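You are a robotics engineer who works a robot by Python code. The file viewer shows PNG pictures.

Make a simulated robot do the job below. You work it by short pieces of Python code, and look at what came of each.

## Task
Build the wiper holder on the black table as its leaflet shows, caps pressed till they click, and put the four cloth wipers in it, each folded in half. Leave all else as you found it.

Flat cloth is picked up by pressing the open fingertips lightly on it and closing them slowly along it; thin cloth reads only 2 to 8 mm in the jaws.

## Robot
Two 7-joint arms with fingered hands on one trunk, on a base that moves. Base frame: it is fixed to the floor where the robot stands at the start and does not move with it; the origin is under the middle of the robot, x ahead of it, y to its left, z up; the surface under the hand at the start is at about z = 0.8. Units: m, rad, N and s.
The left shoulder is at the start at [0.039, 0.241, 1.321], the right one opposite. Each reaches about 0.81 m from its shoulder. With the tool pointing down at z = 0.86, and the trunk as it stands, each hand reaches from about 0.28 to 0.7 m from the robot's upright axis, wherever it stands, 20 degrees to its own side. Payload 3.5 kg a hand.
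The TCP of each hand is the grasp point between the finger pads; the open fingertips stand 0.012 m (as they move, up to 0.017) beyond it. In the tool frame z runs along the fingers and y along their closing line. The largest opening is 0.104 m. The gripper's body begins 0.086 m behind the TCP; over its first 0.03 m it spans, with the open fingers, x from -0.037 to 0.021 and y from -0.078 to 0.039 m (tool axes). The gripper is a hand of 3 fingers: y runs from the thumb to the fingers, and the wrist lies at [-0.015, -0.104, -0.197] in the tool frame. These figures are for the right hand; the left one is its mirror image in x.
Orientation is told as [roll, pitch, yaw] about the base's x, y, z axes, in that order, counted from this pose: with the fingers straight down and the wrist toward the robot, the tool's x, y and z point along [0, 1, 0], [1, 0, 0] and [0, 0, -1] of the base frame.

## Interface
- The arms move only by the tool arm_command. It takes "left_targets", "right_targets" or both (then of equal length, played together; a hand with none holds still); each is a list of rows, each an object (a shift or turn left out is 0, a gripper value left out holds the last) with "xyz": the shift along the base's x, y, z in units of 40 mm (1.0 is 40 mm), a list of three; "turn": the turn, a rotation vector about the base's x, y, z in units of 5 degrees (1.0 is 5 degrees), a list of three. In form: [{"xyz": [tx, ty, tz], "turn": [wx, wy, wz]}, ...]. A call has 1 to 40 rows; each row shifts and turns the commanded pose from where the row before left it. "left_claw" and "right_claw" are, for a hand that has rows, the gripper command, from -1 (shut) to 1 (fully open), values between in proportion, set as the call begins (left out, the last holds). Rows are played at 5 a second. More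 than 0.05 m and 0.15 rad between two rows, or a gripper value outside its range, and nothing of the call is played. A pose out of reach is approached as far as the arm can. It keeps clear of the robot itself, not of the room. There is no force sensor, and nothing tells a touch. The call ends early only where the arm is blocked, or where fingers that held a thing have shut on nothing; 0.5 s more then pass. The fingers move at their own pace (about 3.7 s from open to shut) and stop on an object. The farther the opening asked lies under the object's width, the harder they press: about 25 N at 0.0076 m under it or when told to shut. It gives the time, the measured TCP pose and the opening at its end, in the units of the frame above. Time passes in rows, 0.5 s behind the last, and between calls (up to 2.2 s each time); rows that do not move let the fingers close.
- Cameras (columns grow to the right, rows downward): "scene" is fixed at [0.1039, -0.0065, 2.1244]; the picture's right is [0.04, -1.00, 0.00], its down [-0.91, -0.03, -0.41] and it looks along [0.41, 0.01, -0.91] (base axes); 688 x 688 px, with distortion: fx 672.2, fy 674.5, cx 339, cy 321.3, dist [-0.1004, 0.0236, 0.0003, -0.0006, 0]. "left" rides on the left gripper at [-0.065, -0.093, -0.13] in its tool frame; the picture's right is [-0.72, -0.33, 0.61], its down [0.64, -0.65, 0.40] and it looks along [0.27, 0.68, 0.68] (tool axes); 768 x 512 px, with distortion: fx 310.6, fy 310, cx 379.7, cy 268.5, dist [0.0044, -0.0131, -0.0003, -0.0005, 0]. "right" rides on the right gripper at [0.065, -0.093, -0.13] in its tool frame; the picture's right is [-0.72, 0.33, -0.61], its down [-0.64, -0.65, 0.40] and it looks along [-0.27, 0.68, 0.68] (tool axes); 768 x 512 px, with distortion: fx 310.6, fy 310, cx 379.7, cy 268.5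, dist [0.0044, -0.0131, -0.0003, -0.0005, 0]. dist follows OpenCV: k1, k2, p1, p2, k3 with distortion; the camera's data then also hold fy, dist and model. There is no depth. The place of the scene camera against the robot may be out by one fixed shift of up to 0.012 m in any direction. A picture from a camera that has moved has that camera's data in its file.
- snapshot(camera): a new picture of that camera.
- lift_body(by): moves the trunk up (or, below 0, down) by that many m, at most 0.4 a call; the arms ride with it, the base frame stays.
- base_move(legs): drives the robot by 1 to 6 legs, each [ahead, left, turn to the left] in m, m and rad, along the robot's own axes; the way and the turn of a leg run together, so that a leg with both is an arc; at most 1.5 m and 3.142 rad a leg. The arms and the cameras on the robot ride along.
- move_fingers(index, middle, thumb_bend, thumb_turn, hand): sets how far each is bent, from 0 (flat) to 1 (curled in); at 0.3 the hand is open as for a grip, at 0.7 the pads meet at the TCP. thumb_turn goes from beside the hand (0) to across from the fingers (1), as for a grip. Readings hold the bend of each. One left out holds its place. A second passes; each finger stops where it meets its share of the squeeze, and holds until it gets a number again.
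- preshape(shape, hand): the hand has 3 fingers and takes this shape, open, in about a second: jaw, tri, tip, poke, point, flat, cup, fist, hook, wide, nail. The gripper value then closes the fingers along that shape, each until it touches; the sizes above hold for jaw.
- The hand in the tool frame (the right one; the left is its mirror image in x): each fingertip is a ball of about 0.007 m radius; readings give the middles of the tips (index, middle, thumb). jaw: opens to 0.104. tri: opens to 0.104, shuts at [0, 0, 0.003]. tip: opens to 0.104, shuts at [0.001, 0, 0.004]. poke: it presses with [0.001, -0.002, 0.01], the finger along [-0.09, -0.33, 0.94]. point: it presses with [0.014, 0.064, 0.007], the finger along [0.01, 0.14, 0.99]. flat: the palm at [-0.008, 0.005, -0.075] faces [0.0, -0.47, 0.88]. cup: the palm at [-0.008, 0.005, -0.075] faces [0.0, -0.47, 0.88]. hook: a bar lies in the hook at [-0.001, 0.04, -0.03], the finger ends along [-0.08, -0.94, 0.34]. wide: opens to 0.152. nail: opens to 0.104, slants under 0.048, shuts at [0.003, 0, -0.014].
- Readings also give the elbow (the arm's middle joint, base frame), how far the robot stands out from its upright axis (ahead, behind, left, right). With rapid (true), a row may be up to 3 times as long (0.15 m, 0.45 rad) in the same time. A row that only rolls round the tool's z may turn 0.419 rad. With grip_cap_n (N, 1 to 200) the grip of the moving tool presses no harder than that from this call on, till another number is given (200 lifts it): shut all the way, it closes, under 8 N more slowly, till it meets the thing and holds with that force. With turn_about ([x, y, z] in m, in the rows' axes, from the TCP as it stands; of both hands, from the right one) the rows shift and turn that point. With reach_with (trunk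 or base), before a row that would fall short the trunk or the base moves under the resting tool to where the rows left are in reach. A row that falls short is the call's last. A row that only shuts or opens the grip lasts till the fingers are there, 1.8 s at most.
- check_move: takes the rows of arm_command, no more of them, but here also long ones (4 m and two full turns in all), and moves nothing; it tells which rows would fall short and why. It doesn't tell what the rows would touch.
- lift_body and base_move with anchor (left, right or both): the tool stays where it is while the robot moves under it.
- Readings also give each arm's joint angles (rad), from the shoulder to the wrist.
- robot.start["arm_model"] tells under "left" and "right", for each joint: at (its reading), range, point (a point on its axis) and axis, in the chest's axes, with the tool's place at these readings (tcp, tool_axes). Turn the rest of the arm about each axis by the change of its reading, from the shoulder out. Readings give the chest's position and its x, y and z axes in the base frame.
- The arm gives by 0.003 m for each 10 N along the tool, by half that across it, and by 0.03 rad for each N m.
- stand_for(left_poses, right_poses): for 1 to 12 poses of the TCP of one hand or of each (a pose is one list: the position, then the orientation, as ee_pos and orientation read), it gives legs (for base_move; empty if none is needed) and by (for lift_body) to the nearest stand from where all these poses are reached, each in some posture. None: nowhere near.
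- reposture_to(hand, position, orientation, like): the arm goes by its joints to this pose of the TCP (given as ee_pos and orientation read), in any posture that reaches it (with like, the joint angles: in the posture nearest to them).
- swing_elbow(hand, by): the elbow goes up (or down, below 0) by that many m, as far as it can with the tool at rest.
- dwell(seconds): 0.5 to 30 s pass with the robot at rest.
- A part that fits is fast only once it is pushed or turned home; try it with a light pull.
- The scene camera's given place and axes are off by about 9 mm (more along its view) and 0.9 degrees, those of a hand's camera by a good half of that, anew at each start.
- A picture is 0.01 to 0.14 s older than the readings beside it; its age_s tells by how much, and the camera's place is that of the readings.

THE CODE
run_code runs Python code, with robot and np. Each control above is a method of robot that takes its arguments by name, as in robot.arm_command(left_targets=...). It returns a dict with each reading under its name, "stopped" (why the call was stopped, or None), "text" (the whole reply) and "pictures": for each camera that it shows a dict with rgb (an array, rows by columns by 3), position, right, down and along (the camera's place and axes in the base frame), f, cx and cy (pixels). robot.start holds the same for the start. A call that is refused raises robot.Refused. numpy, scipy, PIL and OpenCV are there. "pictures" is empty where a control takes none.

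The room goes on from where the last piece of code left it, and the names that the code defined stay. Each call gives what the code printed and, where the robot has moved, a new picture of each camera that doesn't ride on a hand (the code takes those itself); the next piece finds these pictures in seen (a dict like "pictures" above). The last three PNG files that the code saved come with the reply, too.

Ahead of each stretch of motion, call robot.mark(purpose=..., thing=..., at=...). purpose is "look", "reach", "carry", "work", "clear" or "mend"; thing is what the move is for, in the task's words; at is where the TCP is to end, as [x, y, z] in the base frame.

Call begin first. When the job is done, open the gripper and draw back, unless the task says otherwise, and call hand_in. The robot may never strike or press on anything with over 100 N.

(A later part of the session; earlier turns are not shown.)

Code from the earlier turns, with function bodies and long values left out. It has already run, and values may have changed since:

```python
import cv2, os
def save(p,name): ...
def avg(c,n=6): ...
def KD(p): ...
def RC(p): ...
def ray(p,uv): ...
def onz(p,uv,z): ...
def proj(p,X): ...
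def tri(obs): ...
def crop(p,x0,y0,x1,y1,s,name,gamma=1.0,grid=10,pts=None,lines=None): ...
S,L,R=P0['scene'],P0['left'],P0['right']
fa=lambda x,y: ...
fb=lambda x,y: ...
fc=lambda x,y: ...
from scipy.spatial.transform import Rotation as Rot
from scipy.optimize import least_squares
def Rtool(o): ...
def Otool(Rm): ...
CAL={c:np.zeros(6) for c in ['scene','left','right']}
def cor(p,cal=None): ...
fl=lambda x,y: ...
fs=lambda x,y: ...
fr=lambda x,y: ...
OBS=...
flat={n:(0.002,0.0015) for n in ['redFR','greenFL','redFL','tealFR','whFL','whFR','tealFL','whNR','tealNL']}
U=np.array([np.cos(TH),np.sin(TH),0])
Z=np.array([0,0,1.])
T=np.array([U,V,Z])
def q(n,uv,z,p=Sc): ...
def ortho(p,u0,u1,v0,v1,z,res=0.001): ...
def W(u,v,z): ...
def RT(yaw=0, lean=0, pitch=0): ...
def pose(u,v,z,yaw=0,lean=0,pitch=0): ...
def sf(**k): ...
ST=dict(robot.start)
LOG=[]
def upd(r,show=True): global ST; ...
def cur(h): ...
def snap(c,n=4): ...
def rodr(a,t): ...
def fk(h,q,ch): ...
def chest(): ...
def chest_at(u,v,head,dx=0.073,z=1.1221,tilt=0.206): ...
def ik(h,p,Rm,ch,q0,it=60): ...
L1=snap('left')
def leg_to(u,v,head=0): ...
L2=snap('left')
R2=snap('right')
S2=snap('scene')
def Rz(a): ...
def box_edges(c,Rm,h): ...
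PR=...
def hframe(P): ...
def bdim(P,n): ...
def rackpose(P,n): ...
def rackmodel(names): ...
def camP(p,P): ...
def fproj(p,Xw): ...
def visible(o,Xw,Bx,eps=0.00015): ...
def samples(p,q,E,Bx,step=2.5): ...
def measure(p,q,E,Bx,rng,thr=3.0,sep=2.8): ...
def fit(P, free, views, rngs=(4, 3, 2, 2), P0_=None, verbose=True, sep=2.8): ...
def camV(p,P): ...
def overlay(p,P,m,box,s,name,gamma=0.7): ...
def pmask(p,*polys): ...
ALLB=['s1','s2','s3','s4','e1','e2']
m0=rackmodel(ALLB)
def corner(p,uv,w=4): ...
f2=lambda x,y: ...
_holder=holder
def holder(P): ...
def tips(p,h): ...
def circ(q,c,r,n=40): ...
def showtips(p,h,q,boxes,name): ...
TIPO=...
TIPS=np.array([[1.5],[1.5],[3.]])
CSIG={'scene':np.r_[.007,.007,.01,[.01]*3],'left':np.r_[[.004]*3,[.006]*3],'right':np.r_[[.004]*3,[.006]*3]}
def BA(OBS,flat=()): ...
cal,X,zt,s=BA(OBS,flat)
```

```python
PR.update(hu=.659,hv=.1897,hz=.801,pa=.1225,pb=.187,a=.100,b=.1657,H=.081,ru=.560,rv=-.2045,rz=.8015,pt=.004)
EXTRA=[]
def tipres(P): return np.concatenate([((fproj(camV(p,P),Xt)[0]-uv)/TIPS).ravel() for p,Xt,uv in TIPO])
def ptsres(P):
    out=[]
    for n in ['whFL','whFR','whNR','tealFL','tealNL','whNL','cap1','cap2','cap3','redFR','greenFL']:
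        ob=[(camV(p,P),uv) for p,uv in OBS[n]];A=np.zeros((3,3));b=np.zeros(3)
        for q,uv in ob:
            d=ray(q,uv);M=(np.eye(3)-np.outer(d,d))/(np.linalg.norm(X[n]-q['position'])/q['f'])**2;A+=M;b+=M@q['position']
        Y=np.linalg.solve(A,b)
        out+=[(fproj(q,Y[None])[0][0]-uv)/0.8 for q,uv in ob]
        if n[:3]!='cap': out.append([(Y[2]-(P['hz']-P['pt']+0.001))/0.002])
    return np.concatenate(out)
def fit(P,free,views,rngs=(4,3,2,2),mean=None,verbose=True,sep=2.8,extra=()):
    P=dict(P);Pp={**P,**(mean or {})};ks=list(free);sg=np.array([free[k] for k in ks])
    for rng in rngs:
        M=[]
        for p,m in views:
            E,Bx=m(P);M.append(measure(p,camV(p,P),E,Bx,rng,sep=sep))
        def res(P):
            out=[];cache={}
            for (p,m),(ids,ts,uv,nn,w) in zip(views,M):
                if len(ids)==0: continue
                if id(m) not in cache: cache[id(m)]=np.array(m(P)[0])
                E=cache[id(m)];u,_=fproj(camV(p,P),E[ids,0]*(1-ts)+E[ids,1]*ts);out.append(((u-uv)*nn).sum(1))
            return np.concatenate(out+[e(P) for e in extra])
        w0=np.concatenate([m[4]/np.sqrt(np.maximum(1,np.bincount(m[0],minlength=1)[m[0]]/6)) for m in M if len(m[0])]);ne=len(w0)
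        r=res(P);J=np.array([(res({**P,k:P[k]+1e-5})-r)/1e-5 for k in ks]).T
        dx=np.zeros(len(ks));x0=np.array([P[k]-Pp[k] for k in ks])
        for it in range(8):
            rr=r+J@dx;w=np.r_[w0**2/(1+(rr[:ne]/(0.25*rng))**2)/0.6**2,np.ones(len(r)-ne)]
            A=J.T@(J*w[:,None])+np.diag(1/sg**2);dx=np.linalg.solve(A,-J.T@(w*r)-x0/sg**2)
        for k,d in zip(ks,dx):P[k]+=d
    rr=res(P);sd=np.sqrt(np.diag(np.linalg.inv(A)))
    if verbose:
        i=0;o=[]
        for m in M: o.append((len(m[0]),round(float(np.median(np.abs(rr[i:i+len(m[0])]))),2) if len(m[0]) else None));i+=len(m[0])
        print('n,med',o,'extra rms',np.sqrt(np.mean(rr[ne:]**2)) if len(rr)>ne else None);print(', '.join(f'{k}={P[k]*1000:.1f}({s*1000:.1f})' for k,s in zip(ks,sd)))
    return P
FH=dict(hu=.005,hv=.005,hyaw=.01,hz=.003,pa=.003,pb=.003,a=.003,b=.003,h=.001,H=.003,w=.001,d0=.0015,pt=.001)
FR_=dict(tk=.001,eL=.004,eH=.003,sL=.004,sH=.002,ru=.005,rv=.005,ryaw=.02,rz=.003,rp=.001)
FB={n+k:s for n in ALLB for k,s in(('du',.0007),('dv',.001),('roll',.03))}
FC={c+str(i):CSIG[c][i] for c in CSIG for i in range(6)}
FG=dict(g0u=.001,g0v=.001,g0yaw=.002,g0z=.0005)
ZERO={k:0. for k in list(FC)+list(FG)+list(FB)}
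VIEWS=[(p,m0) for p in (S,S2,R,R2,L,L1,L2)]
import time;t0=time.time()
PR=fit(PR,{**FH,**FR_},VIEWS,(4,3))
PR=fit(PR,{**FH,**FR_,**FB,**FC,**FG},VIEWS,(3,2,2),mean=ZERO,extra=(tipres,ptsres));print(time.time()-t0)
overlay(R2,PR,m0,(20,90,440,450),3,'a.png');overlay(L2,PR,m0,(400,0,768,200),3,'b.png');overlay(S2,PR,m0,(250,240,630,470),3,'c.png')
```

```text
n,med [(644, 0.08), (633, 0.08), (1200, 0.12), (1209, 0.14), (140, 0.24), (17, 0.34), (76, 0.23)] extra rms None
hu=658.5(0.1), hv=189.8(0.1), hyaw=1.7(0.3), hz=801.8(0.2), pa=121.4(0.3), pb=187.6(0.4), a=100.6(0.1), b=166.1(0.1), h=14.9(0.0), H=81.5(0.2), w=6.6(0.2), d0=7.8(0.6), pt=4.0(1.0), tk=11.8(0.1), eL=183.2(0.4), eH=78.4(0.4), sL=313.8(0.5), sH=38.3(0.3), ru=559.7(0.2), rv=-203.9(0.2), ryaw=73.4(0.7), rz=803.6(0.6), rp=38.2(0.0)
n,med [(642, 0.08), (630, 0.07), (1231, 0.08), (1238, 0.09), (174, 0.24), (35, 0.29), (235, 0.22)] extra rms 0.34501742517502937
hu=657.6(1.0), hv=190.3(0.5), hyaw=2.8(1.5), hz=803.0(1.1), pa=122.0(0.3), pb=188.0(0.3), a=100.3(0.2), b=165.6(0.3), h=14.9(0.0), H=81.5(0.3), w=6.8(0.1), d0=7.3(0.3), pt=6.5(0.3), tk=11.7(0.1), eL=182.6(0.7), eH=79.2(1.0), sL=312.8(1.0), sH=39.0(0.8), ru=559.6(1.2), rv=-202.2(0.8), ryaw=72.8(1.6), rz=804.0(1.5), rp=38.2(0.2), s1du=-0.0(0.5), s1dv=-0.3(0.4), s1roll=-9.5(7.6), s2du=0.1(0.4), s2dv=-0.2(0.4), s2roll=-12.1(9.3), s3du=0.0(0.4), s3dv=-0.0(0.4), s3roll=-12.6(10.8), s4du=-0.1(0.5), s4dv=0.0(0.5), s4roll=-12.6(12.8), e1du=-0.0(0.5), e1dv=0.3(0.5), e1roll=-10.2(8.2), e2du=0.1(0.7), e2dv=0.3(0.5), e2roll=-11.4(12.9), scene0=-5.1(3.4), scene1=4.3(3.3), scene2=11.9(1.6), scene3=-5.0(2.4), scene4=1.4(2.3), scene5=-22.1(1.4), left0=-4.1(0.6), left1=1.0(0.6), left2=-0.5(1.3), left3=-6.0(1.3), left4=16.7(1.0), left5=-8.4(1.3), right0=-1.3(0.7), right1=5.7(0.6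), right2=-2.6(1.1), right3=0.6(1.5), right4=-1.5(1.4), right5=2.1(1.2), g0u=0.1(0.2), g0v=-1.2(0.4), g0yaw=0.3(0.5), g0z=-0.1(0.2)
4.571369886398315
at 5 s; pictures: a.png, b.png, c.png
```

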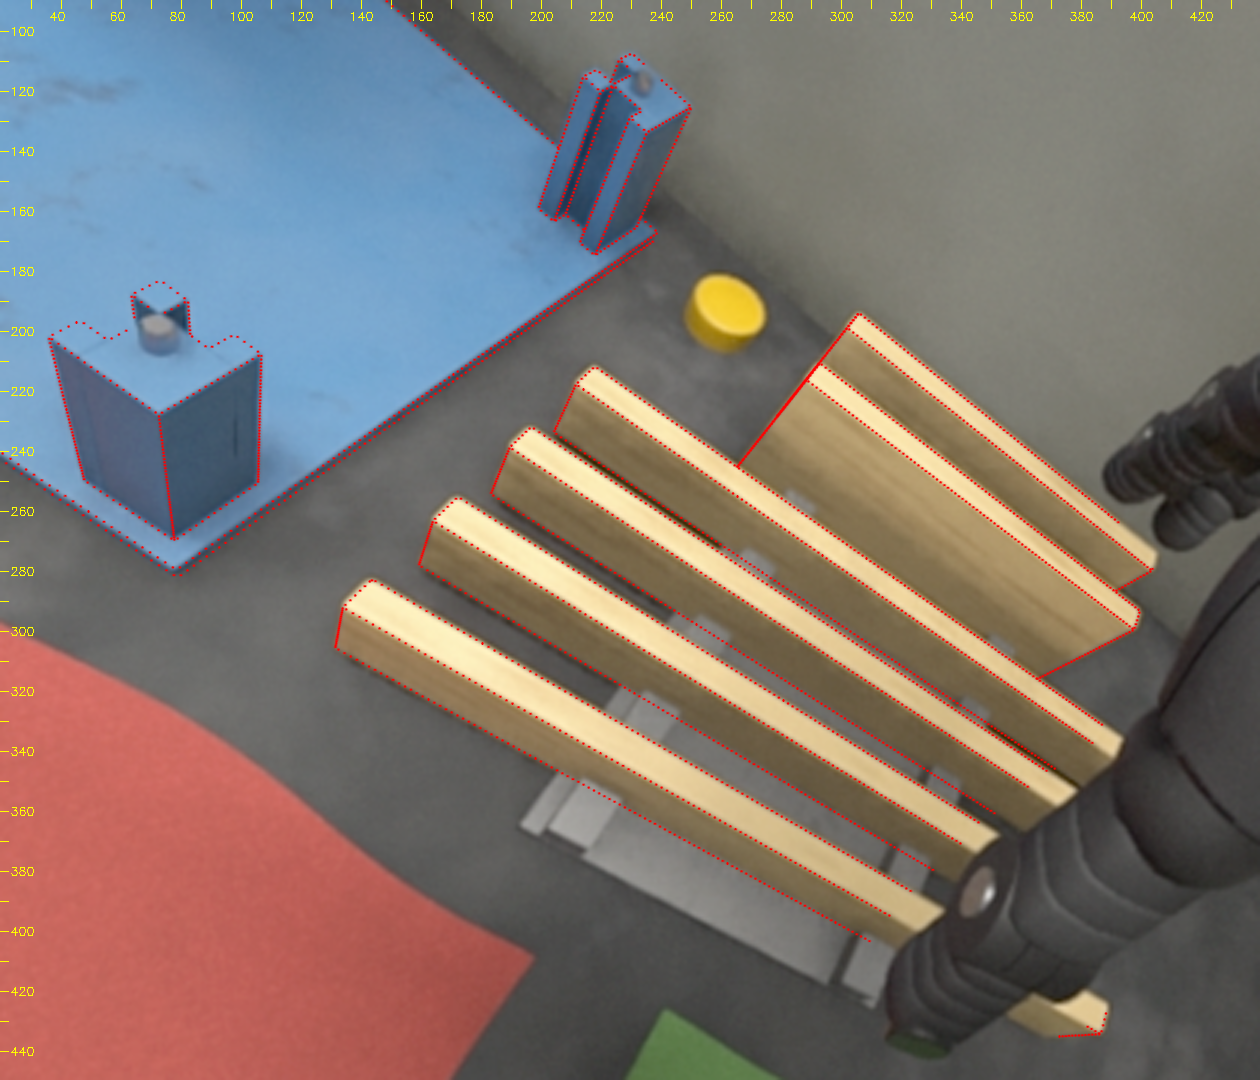

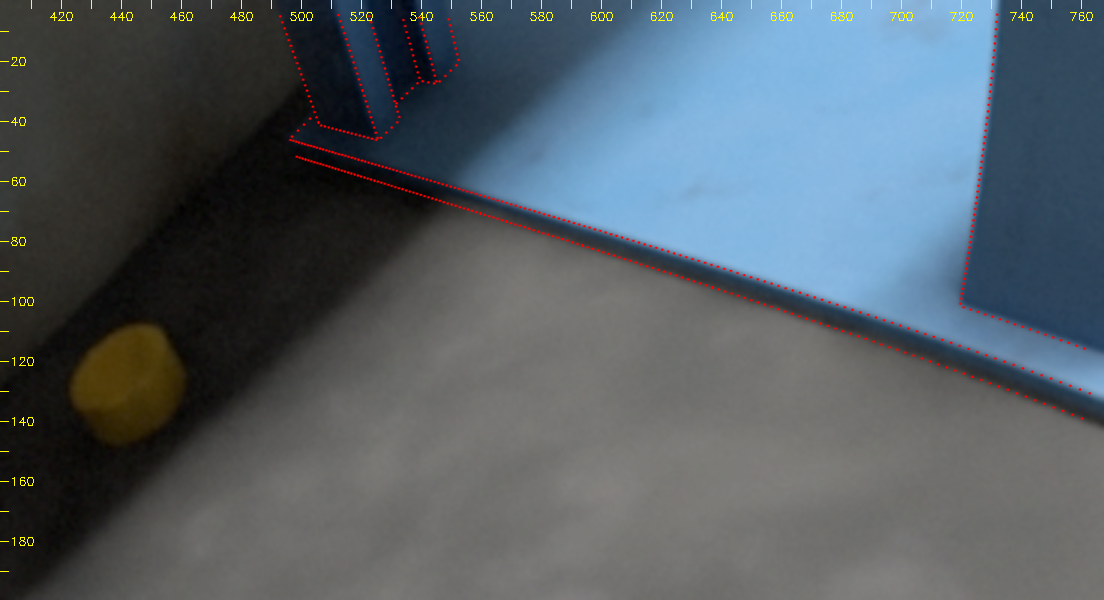

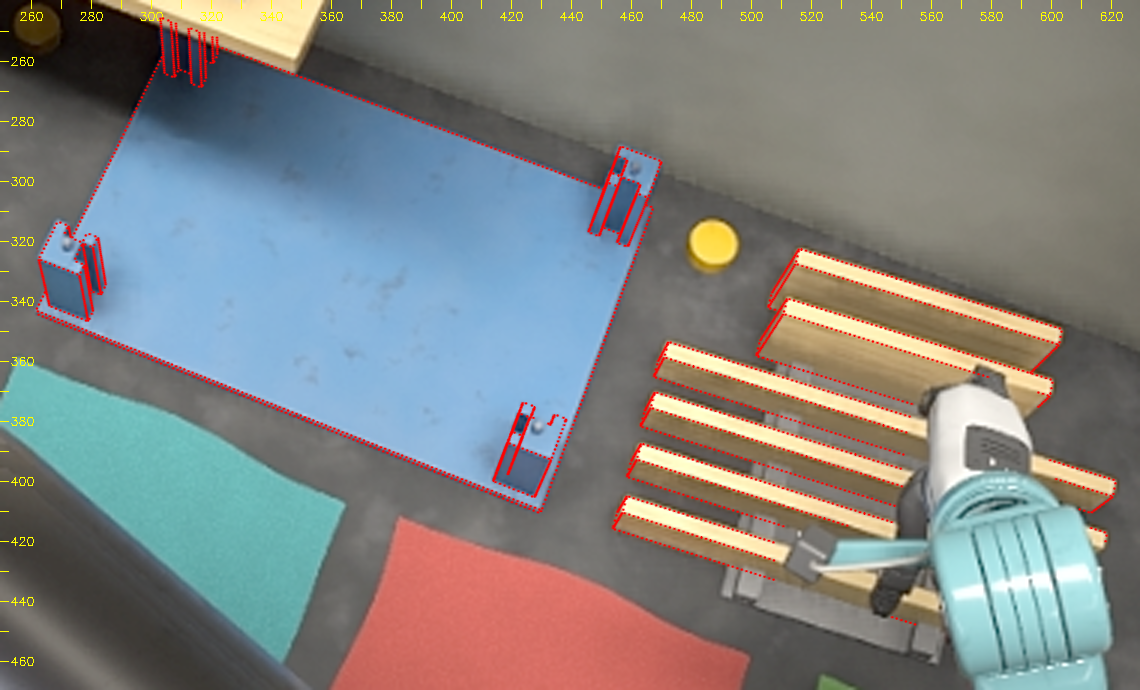

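```python
from scipy.spatial.transform import Slerp
CMD={}
def traj(start,wps,v=0.18,w=0.55,n=None,sm=3):
    ps=[start[0]]+[np.array(x[0],float) for x in wps];Rs=Rot.from_matrix([start[1]]+[x[1] for x in wps])
    dur=[]
    for i,x in enumerate(wps):
        vv=x[2] if len(x)>2 else v
        dur.append(max(np.linalg.norm(ps[i+1]-ps[i])/vv,(Rs[i+1]*Rs[i].inv()).magnitude()/w,1e-3))
    ts=np.r_[0,np.cumsum(dur)];N=max(1,int(np.ceil(ts[-1]/0.2))) if n is None else n-(sm-1)
    t=np.linspace(0,ts[-1],N+1);t[-1]=ts[-1]
    Pp=np.array([np.interp(t,ts,np.array(ps)[:,k]) for k in range(3)]).T;Q=Slerp(ts,Rs)(t)
    idx=lambda i:np.clip(np.arange(i-sm+1,i+1),0,N)
    return [(Pp[idx(i)].mean(0),Q[idx(i)].mean().as_matrix()) for i in range(1,N+sm)]
def torows(start,tr):
    rows=[];p,Rm=start
    for p2,R2_ in tr:
        rows.append({'xyz':[float(a) for a in (p2-p)/0.04],'turn':[float(a) for a in Rot.from_matrix(R2_@Rm.T).as_rotvec()/np.radians(5)]});p,Rm=p2,R2_
    return rows
def claw(wd): return float(np.clip(2*wd/0.104-1,-1,1))
def plan(hs,v=0.18,w=0.55,sm=3,n=None,hold=0,pre=0):
    st={h:CMD.get(h) or cur(h) for h in hs}
    N=n or max(len(traj(st[h],hs[h],v,w,None,sm)) for h in hs)
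    tr={h:traj(st[h],hs[h],v,w,N,sm) for h in hs}
    tr={h:[st[h]]*pre+tr[h]+[tr[h][-1]]*hold for h in hs}
    return st,tr,{h+'_targets':torows(st[h],tr[h]) for h in hs}
def chk(left=None,right=None,**k):
    hs={h:x for h,x in(('left',left),('right',right)) if x}
    st,tr,a=plan(hs,**k);print(len(list(a.values())[0]),'rows;',robot.check_move(**a)['text'].split('\n')[0:len(hs)])
def go(left=None,right=None,lw=None,rw=None,cap=None,show=True,**k):
    hs={h:x for h,x in(('left',left),('right',right)) if x}
    st,tr,a=plan(hs,**k)
    if lw is not None:a['left_claw']=claw(lw)
    if rw is not None:a['right_claw']=claw(rw)
    if cap is not None:a['grip_cap_n']=cap
    r=upd(robot.arm_command(**a),False)
    for h in hs:
        p,Rm=cur(h);CMD[h]=tr[h][-1]
        if show: print(h,'t',ST['time'],'n',len(tr[h]),'uvz',T@p,'err mm',np.round(T@(p-CMD[h][0])*1000,1),'rot err deg',np.round(np.degrees(T@Rot.from_matrix(Rm@CMD[h][1].T).as_rotvec()),2),'w',ST[h+'_gripper_width'],'el',np.round(T@ST[h+'_elbow'],2),'q',np.round(ST[h+'_joint angles'],2))
    if r['stopped']: print('STOPPED',r['stopped'],r['text']);CMD.clear()
    return r
def mark(p,t,at): robot.mark(purpose=p,thing=t,at=[float(a) for a in at])
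def grasp_pose(n,depth,lean=0):
    c,Rm,h=rackpose(PR,n);return c+Rm[:,2]*(h[2]-depth),RT(np.degrees(PR['ryaw']),lean)
g,Rg=grasp_pose('e1',0.013);print(T@g)
wp=[(g+Z*0.045,Rg)]
chk(right=wp,n=14)
mark('reach','end board 1',g+Z*0.045)
r=go(right=wp,rw=0.024,n=14);print(ST['right_fingertips'],ST['right_bend'],r['pictures'].keys())
R3=snap('right');save(R3,'a.png')
```

```text
[ 0.7111 -0.1909  0.8702]
14 rows; ['every row is in reach']
right t 8.5 n 14 uvz [ 0.7113 -0.191   0.9147] err mm [ 0.2 -0.2 -0.5] rot err deg [ 0.17  0.01 -0.3 ] w 0.0241 el [ 0.36 -0.28  1.  ] q [ 1.08  0.82 -0.49  1.56  0.88 -1.42  0.26]
[[0.0057, 0.0189, 0.0043], [-0.0106, 0.0185, 0.0042], [-0.0002, -0.0201, 0.0027]] [0.61, 0.61, 0.61, 1.0] dict_keys([])
at 9 s; pictures: scene, a.png
```

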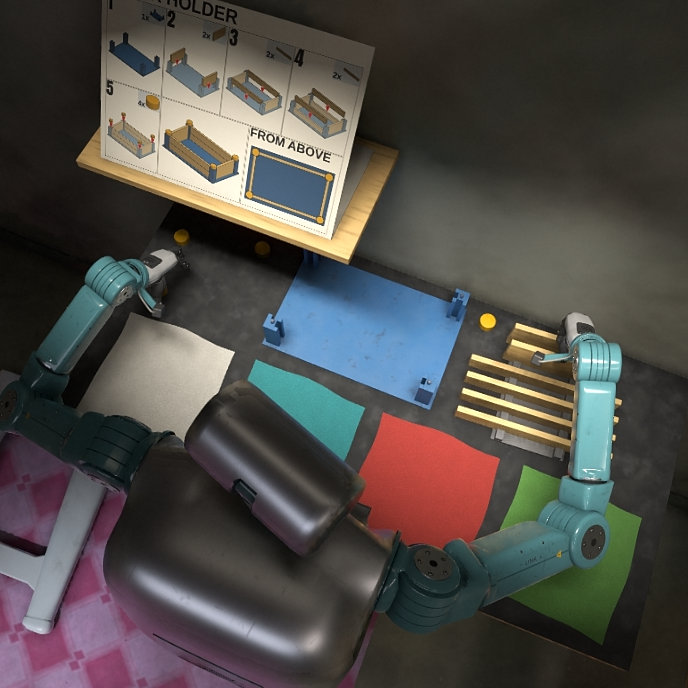

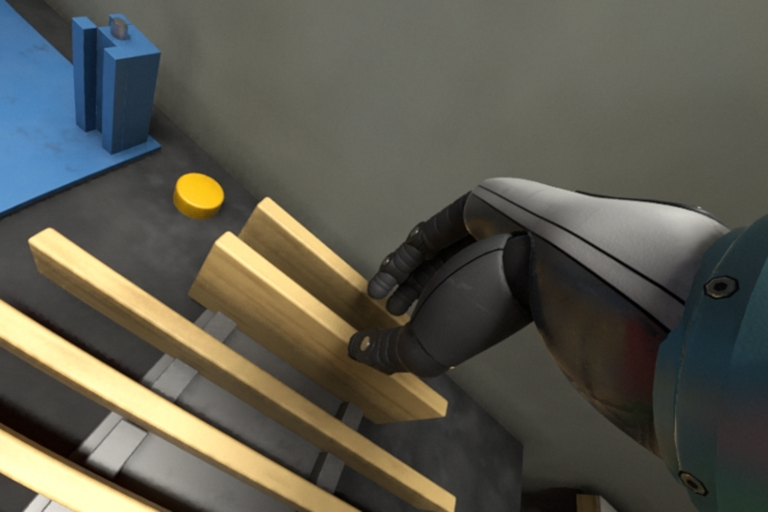

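```python
HRc=[(360,285),(385,250),(420,215),(465,185),(490,172),(600,184),(768,205),(768,512),(655,512),(645,445),(560,392),(535,335),(455,375),(420,385),(375,378),(342,355),(345,330),(385,322),(378,305)]
pmask(R3,HRc)
VIEWS.append((R3,m0))
PR=fit(PR,{**FH,**FR_,**FB,**FC,**FG},VIEWS,(3,2,2),mean=ZERO,extra=(tipres,ptsres))
overlay(R3,PR,m0,(0,0,480,512),2.5,'a.png')
crop(R3,50,0,190,170,7,'b.png',0.7)
g,Rg=grasp_pose('e1',0.013);print(T@g)
```

```text
n,med [(683, 0.09), (671, 0.09), (1216, 0.1), (1216, 0.1), (210, 0.28), (75, 0.22), (231, 0.29), (1595, 0.14)] extra rms 0.3782567983077852
hu=658.5(0.7), hv=190.2(0.5), hyaw=0.8(0.9), hz=802.7(0.9), pa=122.4(0.2), pb=188.0(0.2), a=100.5(0.1), b=165.7(0.2), h=14.9(0.0), H=82.0(0.2), w=6.8(0.1), d0=7.2(0.1), pt=7.2(0.2), tk=11.7(0.1), eL=182.5(0.4), eH=79.4(0.5), sL=312.9(0.4), sH=38.8(0.4), ru=559.0(1.0), rv=-202.4(0.7), ryaw=70.1(1.1), rz=804.7(0.9), rp=38.2(0.2), s1du=0.1(0.5), s1dv=-0.2(0.4), s1roll=-9.6(5.8), s2du=0.1(0.4), s2dv=-0.2(0.4), s2roll=-10.1(2.7), s3du=-0.3(0.3), s3dv=-0.0(0.4), s3roll=-2.7(3.8), s4du=-0.0(0.4), s4dv=0.1(0.4), s4roll=-11.8(5.0), e1du=-0.0(0.5), e1dv=0.1(0.4), e1roll=-11.6(4.3), e2du=0.1(0.6), e2dv=0.3(0.4), e2roll=-14.9(10.3), scene0=-7.3(3.0), scene1=5.9(2.9), scene2=10.9(1.4), scene3=-3.4(2.1), scene4=3.3(2.0), scene5=-20.5(1.0), left0=-4.5(0.6), left1=1.0(0.6), left2=0.6(0.9), left3=-4.5(0.9), left4=17.3(0.8), left5=-8.5(1.0), right0=-2.4(0.6), right1=5.7(0.5), right2=-3.4(1.1), right3=-0.3(0.6), right4=2.4(0.6), right5=3.6(1.0), g0u=-0.0(0.2), g0v=-1.2(0.3), g0yaw=0.5(0.4), g0z=0.0(0.2)
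[ 0.7107 -0.1916  0.8711]
at 9 s; pictures: a.png, b.png
```

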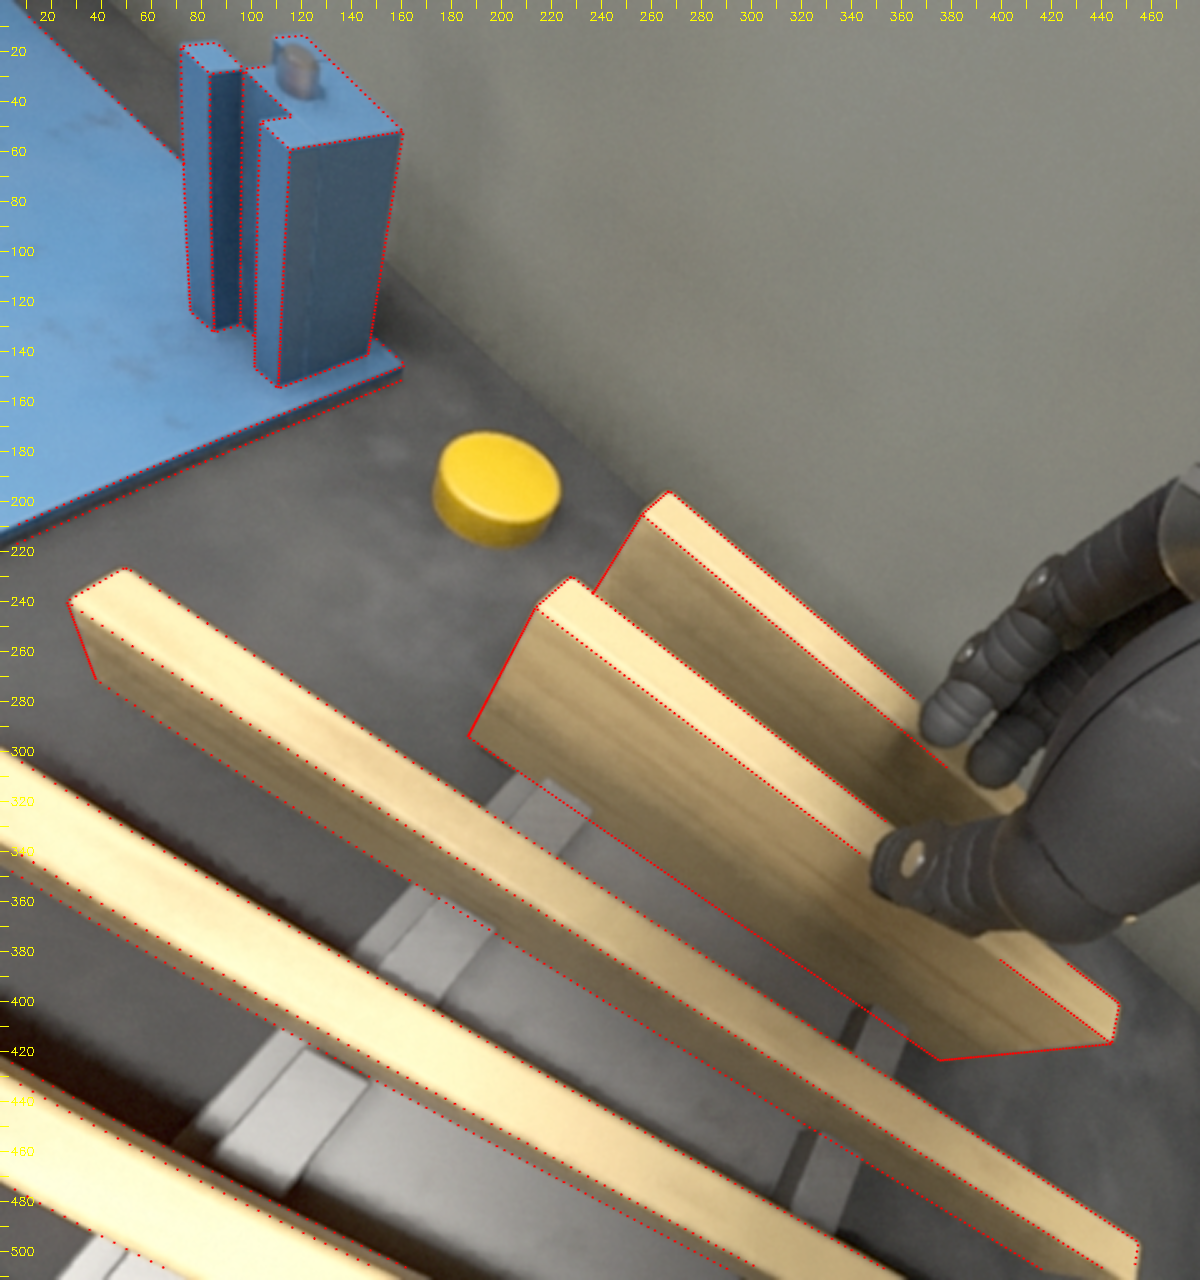

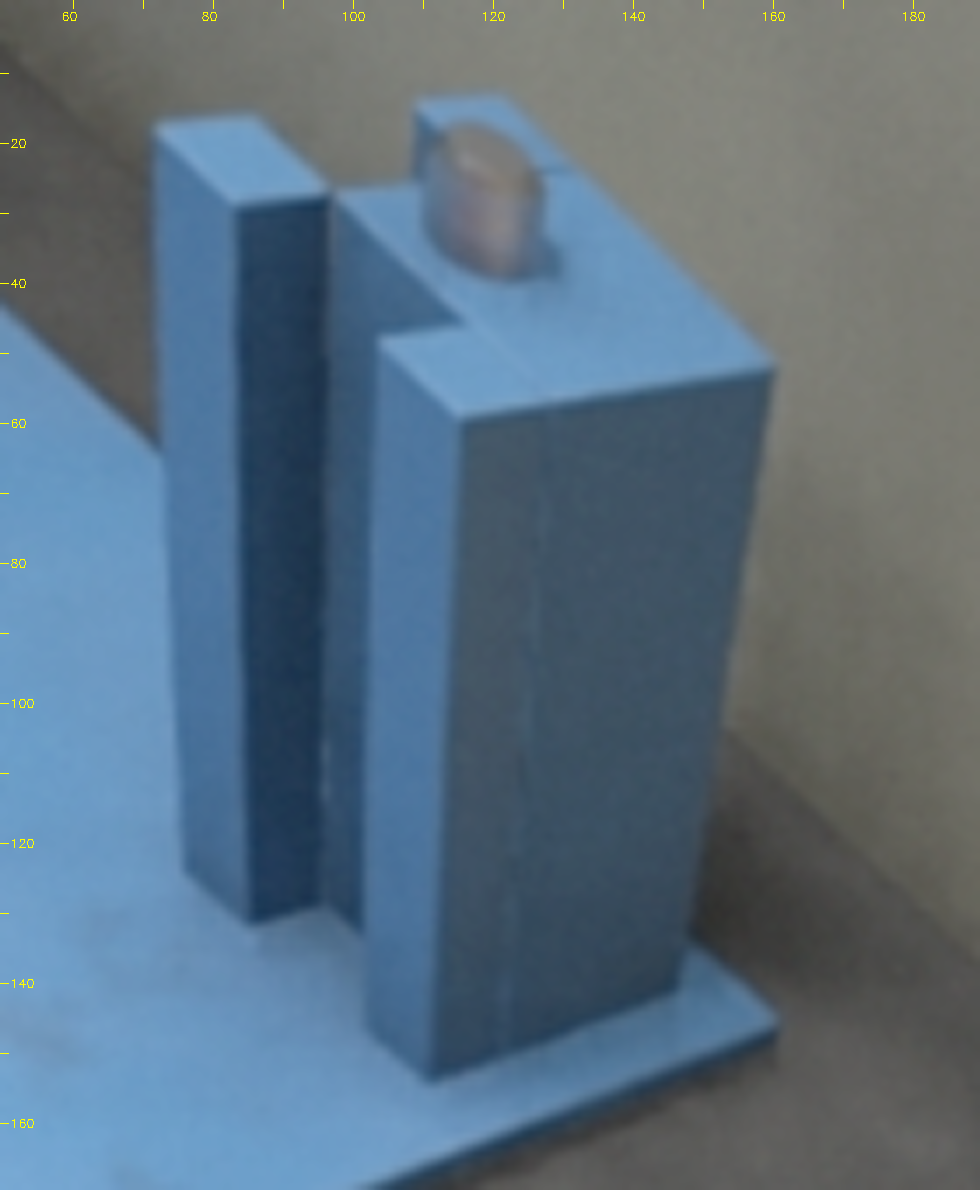

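```python
print([T@onz(camV(R3,PR),uv,.798) for uv in [(235,190),(165,115),(500,420)]])
mark('reach','end board 1',g)
r=go(right=[(g,Rg)],rw=0.020,v=0.07)
def grip(h,wd=0.0,n=3,cap=None,show=True):
    a={h+'_targets':[{}]*n,h+'_claw':claw(wd)} if isinstance(h,str) else {k:v for hh in h for k,v in((hh+'_targets',[{}]*n),(hh+'_claw',claw(wd)))}
    for k in a:
        if k.endswith('targets'): a[k]=[{'xyz':[0,0,0]} for i in range(n)]
    if cap is not None:a['grip_cap_n']=cap
    r=upd(robot.arm_command(**a),False)
    for hh in ([h] if isinstance(h,str) else h):
        if show: print(hh,'t',ST['time'],'w',ST[hh+'_gripper_width'],'tips',ST[hh+'_fingertips'],'uvz',T@cur(hh)[0],r['stopped'])
    return r
r=grip('right',0,1)
R4=snap('right');pmask(R4,HRc);overlay(R4,PR,m0,(0,0,560,512),2,'a.png')
```

```text
[array([ 0.8022, -0.0565,  0.798 ]), array([0.8111, 0.0286, 0.798 ]), array([ 0.8167, -0.4511,  0.798 ])]
right t 10.2 n 6 uvz [ 0.7135 -0.191   0.8874] err mm [ 2.8  0.6 16.3] rot err deg [-0.05 -2.59 -0.15] w 0.0201 el [ 0.35 -0.28  0.98] q [ 0.99  0.82 -0.48  1.57  0.84 -1.3   0.26]
right t 11.5 w 0.0096 tips [[0.0021, 0.008, 0.0031], [-0.0111, 0.0093, 0.0012], [-0.0007, -0.0124, 0.0016]] uvz [ 0.7135 -0.1904  0.8872] None
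at 11 s; pictures: scene, a.png
```

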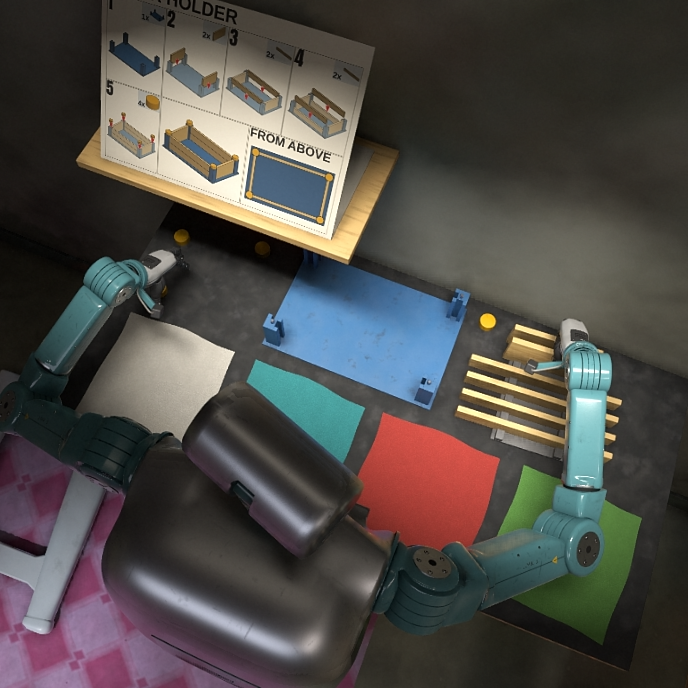

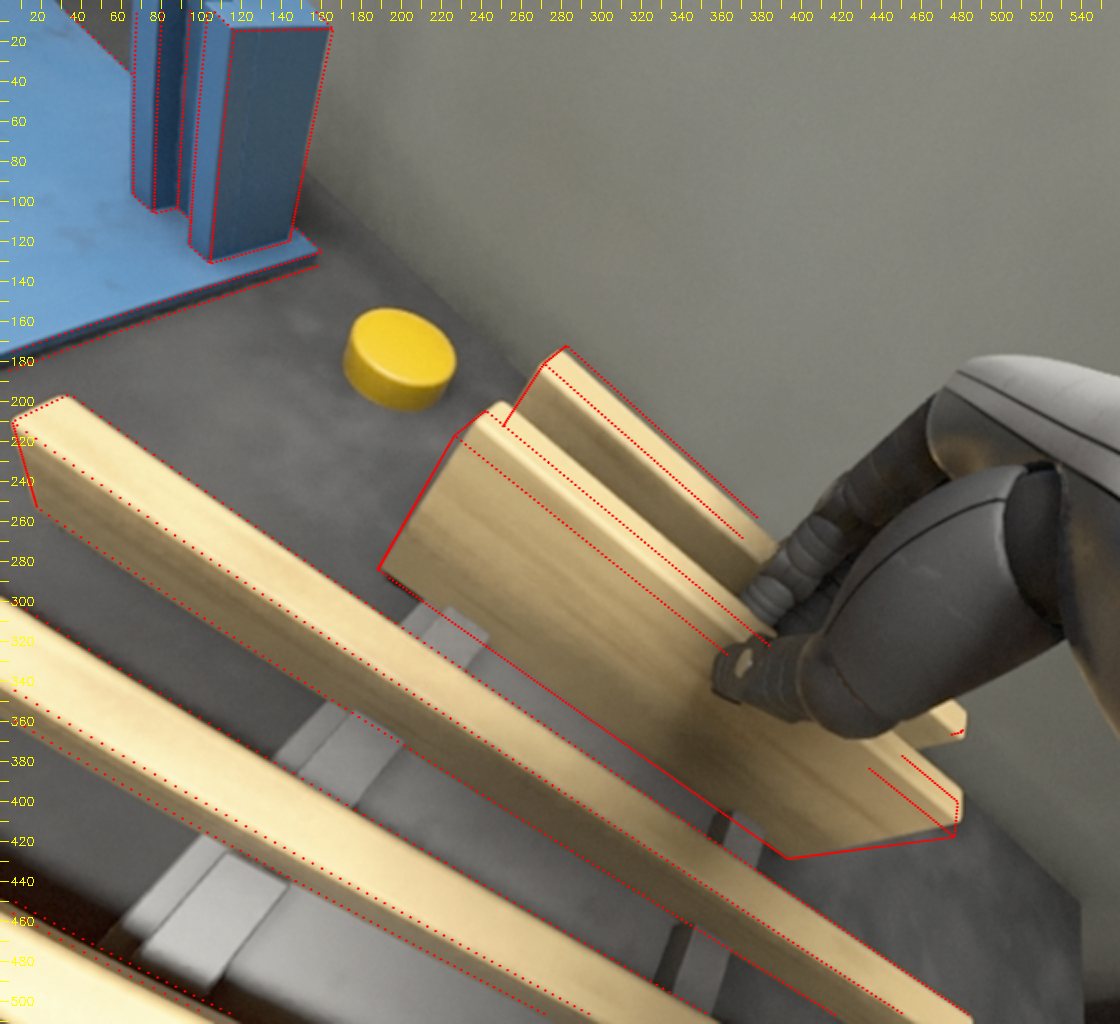

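```python
print(LOG[-2]['text']);print(LOG[-1]['text'])
crop(R4,320,200,520,420,5,'a.png',0.5)
crop(R3,320,200,520,420,5,'b.png',0.5)
def ontool(p,h,uv,axis,val):
    st=p['st'];Rm=Rtool(st[h+'_orientation']);q=camV(p,PR);o=Rm.T@(q['position']-st[h+'_ee_pos']);d=Rm.T@ray(q,uv);return o+d*(val-o[axis])/d[axis]
for uv in [(378,288),(392,268),(418,240),(440,225),(468,207)]: print(ontool(R3,'right',uv,0,0.007),ontool(R3,'right',uv,0,0.012))
S3=snap('scene');crop(S3,490,290,640,420,7,'c.png',0.7)
```

```text
time: 10.2
left_ee_pos: [0.7147, 0.3731, 0.8684]
left_orientation: [0.0, 0.002, -0.347]
left_gripper_width: 0.1036
left_shape: jaw
left_bend: [0.3, 0.3, 0.3, 0.97]
left_fingertips: [[-0.006, 0.0577, 0.0029], [0.0115, 0.0582, 0.0045], [0.0004, -0.059, 0.0022]]
left_joint angles: [0.122, 0.983, 0.293, 2.138, 0.925, -1.41, 0.319]
left_elbow: [0.411, 0.567, 0.956]
right_ee_pos: [0.6092, -0.4177, 0.8874]
right_orientation: [-0.004, -0.045, -0.272]
right_gripper_width: 0.0201
right_shape: jaw
right_bend: [0.62, 0.66, 0.62, 1.0]
right_fingertips: [[0.0057, 0.0164, 0.0039], [-0.0117, 0.0147, 0.0022], [-0.0001, -0.0183, 0.0027]]
right_joint angles: [0.993, 0.822, -0.482, 1.569, 0.841, -1.304, 0.26]
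right_elbow: [0.235, -0.379, 0.984]
right joints allow a turn about the tool's z of: [2.094, -1.222]
trunk travel left (down, up): [-0.216, 0.538]
robot x, y, heading: [0.1376, 0.1368, -0.348]
stands out: [0.68, 0.24, 0.57, 0.53]
chest position: [0.209, 0.1132, 1.1224]
chest axes: [[0.921, -0.3329, -0.2022], [0.3397, 0.9405, -0.0011], [0.1905, -0.0677, 0.9793]]
time: 11.5
left_ee_pos: [0.7148, 0.3733, 0.8689]
left_orientation: [0.0, 0.002, -0.347]
left_gripper_width: 0.1036
left_shape: jaw
left_bend: [0.3, 0.3, 0.3, 0.97]
left_fingertips: [[-0.006, 0.0577, 0.0029], [0.0115, 0.0582, 0.0045], [0.0004, -0.059, 0.0022]]
left_joint angles: [0.124, 0.984, 0.295, 2.14, 0.927, -1.41, 0.321]
left_elbow: [0.411, 0.567, 0.956]
right_ee_pos: [0.6094, -0.4171, 0.8872]
right_orientation: [-0.005, -0.042, -0.269]
right_gripper_width: 0.0096
right_shape: jaw
right_bend: [0.7, 0.7, 0.66, 1.0]
right_fingertips: [[0.0021, 0.008, 0.0031], [-0.0111, 0.0093, 0.0012], [-0.0007, -0.0124, 0.0016]]
right_joint angles: [0.995, 0.822, -0.483, 1.569, 0.843, -1.306, 0.257]
right_elbow: [0.236, -0.378, 0.984]
right joints allow a turn about the tool's z of: [2.094, -1.222]
trunk travel left (down, up): [-0.216, 0.538]
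robot x, y, heading: [0.1376, 0.1368, -0.348]
stands out: [0.68, 0.24, 0.57, 0.52]
chest position: [0.2091, 0.1133, 1.1222]
chest axes: [[0.921, -0.3329, -0.2023], [0.3397, 0.9405, -0.0012], [0.1907, -0.0676, 0.9793]]
[0.007  0.0172 0.0003] [ 0.012   0.0067 -0.0112]
[ 0.007   0.0313 -0.006 ] [ 0.012   0.0195 -0.017 ]
[ 0.007   0.0461 -0.0235] [ 0.012   0.0331 -0.0329]
[ 0.007   0.0464 -0.0411] [ 0.012   0.0333 -0.0489]
[ 0.007   0.0455 -0.0608] [ 0.012   0.0324 -0.0669]
at 11 s; pictures: a.png, b.png, c.png
```

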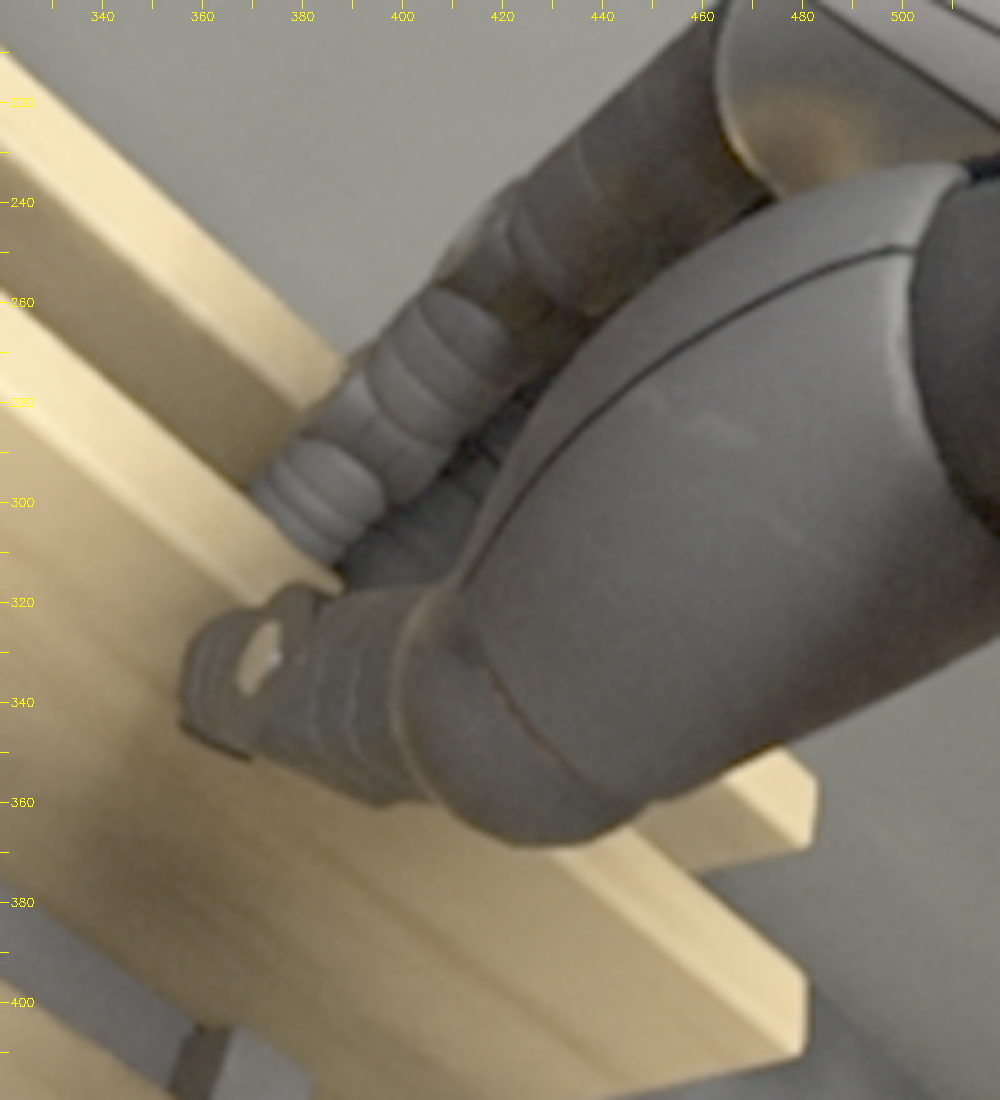

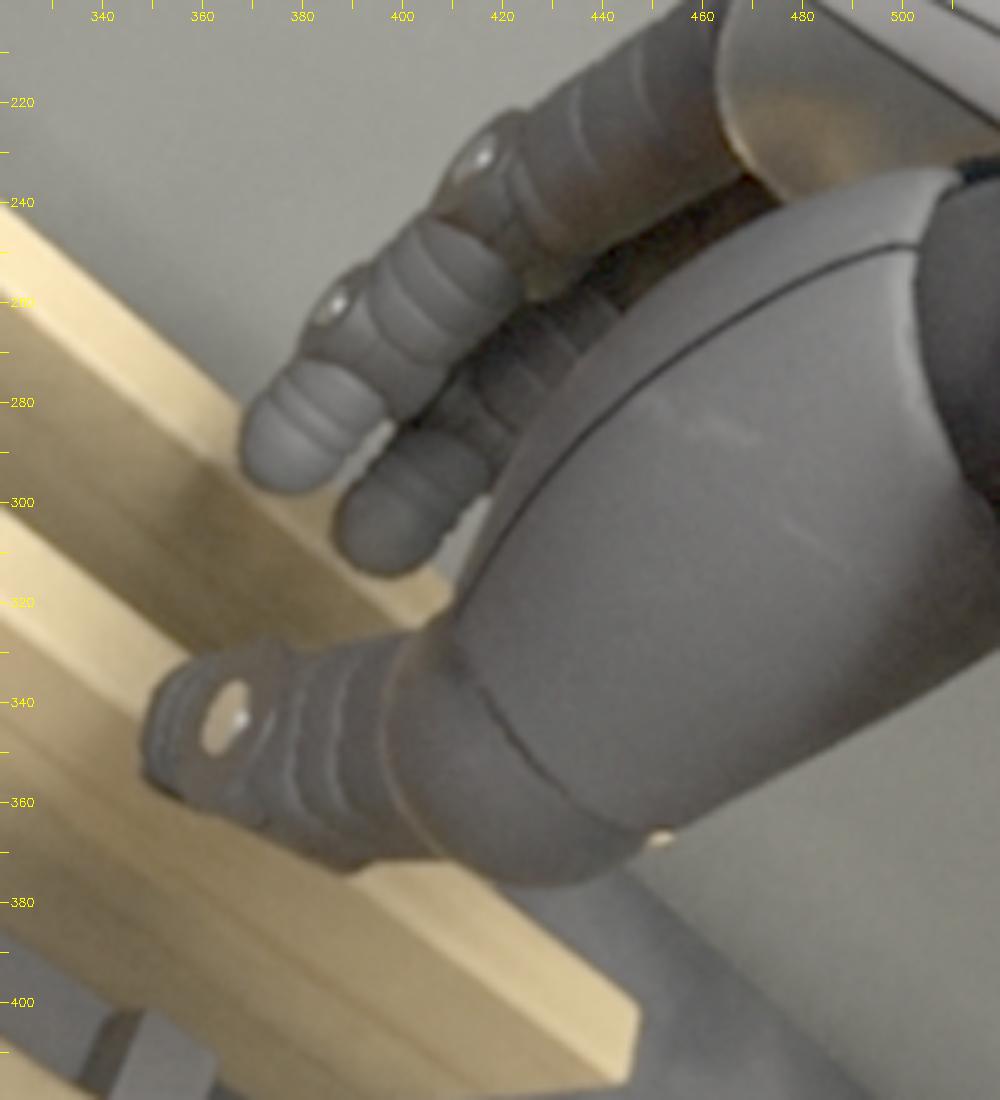

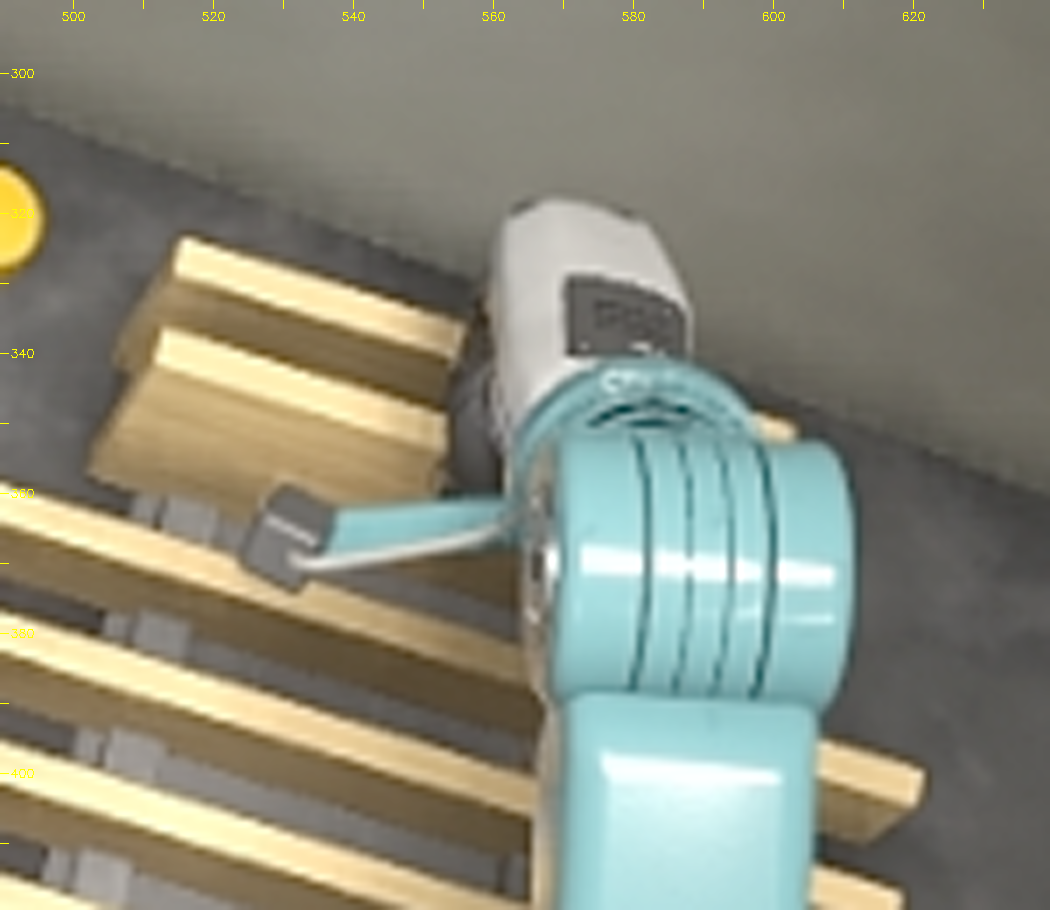

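```python
yw=np.degrees(PR['ryaw'])
up=g+Z*0.042-U*0.028
mark('mend','end board 1',up)
r=go(right=[(g+Z*0.017,Rg,0.04),(g+Z*0.03-U*0.002,Rg,0.05),(up,RT(yw,0,18),0.08)],rw=0.022)
def fing(h,**k):
    r=upd(robot.move_fingers(hand=h,**k),False);print(h,'t',ST['time'],'bend',ST[h+'_bend'],'tips',ST[h+'_fingertips'],'w',ST[h+'_gripper_width'],'uvz',T@cur(h)[0],r['stopped']);return r
r=fing('right',index=0.5,middle=0.5,thumb_bend=0.78)
R5=snap('right');crop(R5,280,170,560,420,4,'a.png',0.5)
```

```text
right t 14.5 n 9 uvz [ 0.6829 -0.1927  0.9125] err mm [ 0.2 -1.1 -0.6] rot err deg [-0.12  0.12 -0.13] w 0.0241 el [ 0.28 -0.32  0.98] q [ 0.66  1.   -0.29  1.92  0.77 -1.06  0.44]
right t 15.4 bend [0.5, 0.5, 0.79, 1.0] tips [[0.0067, 0.0328, 0.0037], [-0.0108, 0.0334, 0.0039], [0.0041, 0.0069, -0.0031]] w 0.0116 uvz [ 0.683  -0.1928  0.9124] None
at 15 s; pictures: scene, a.png
```

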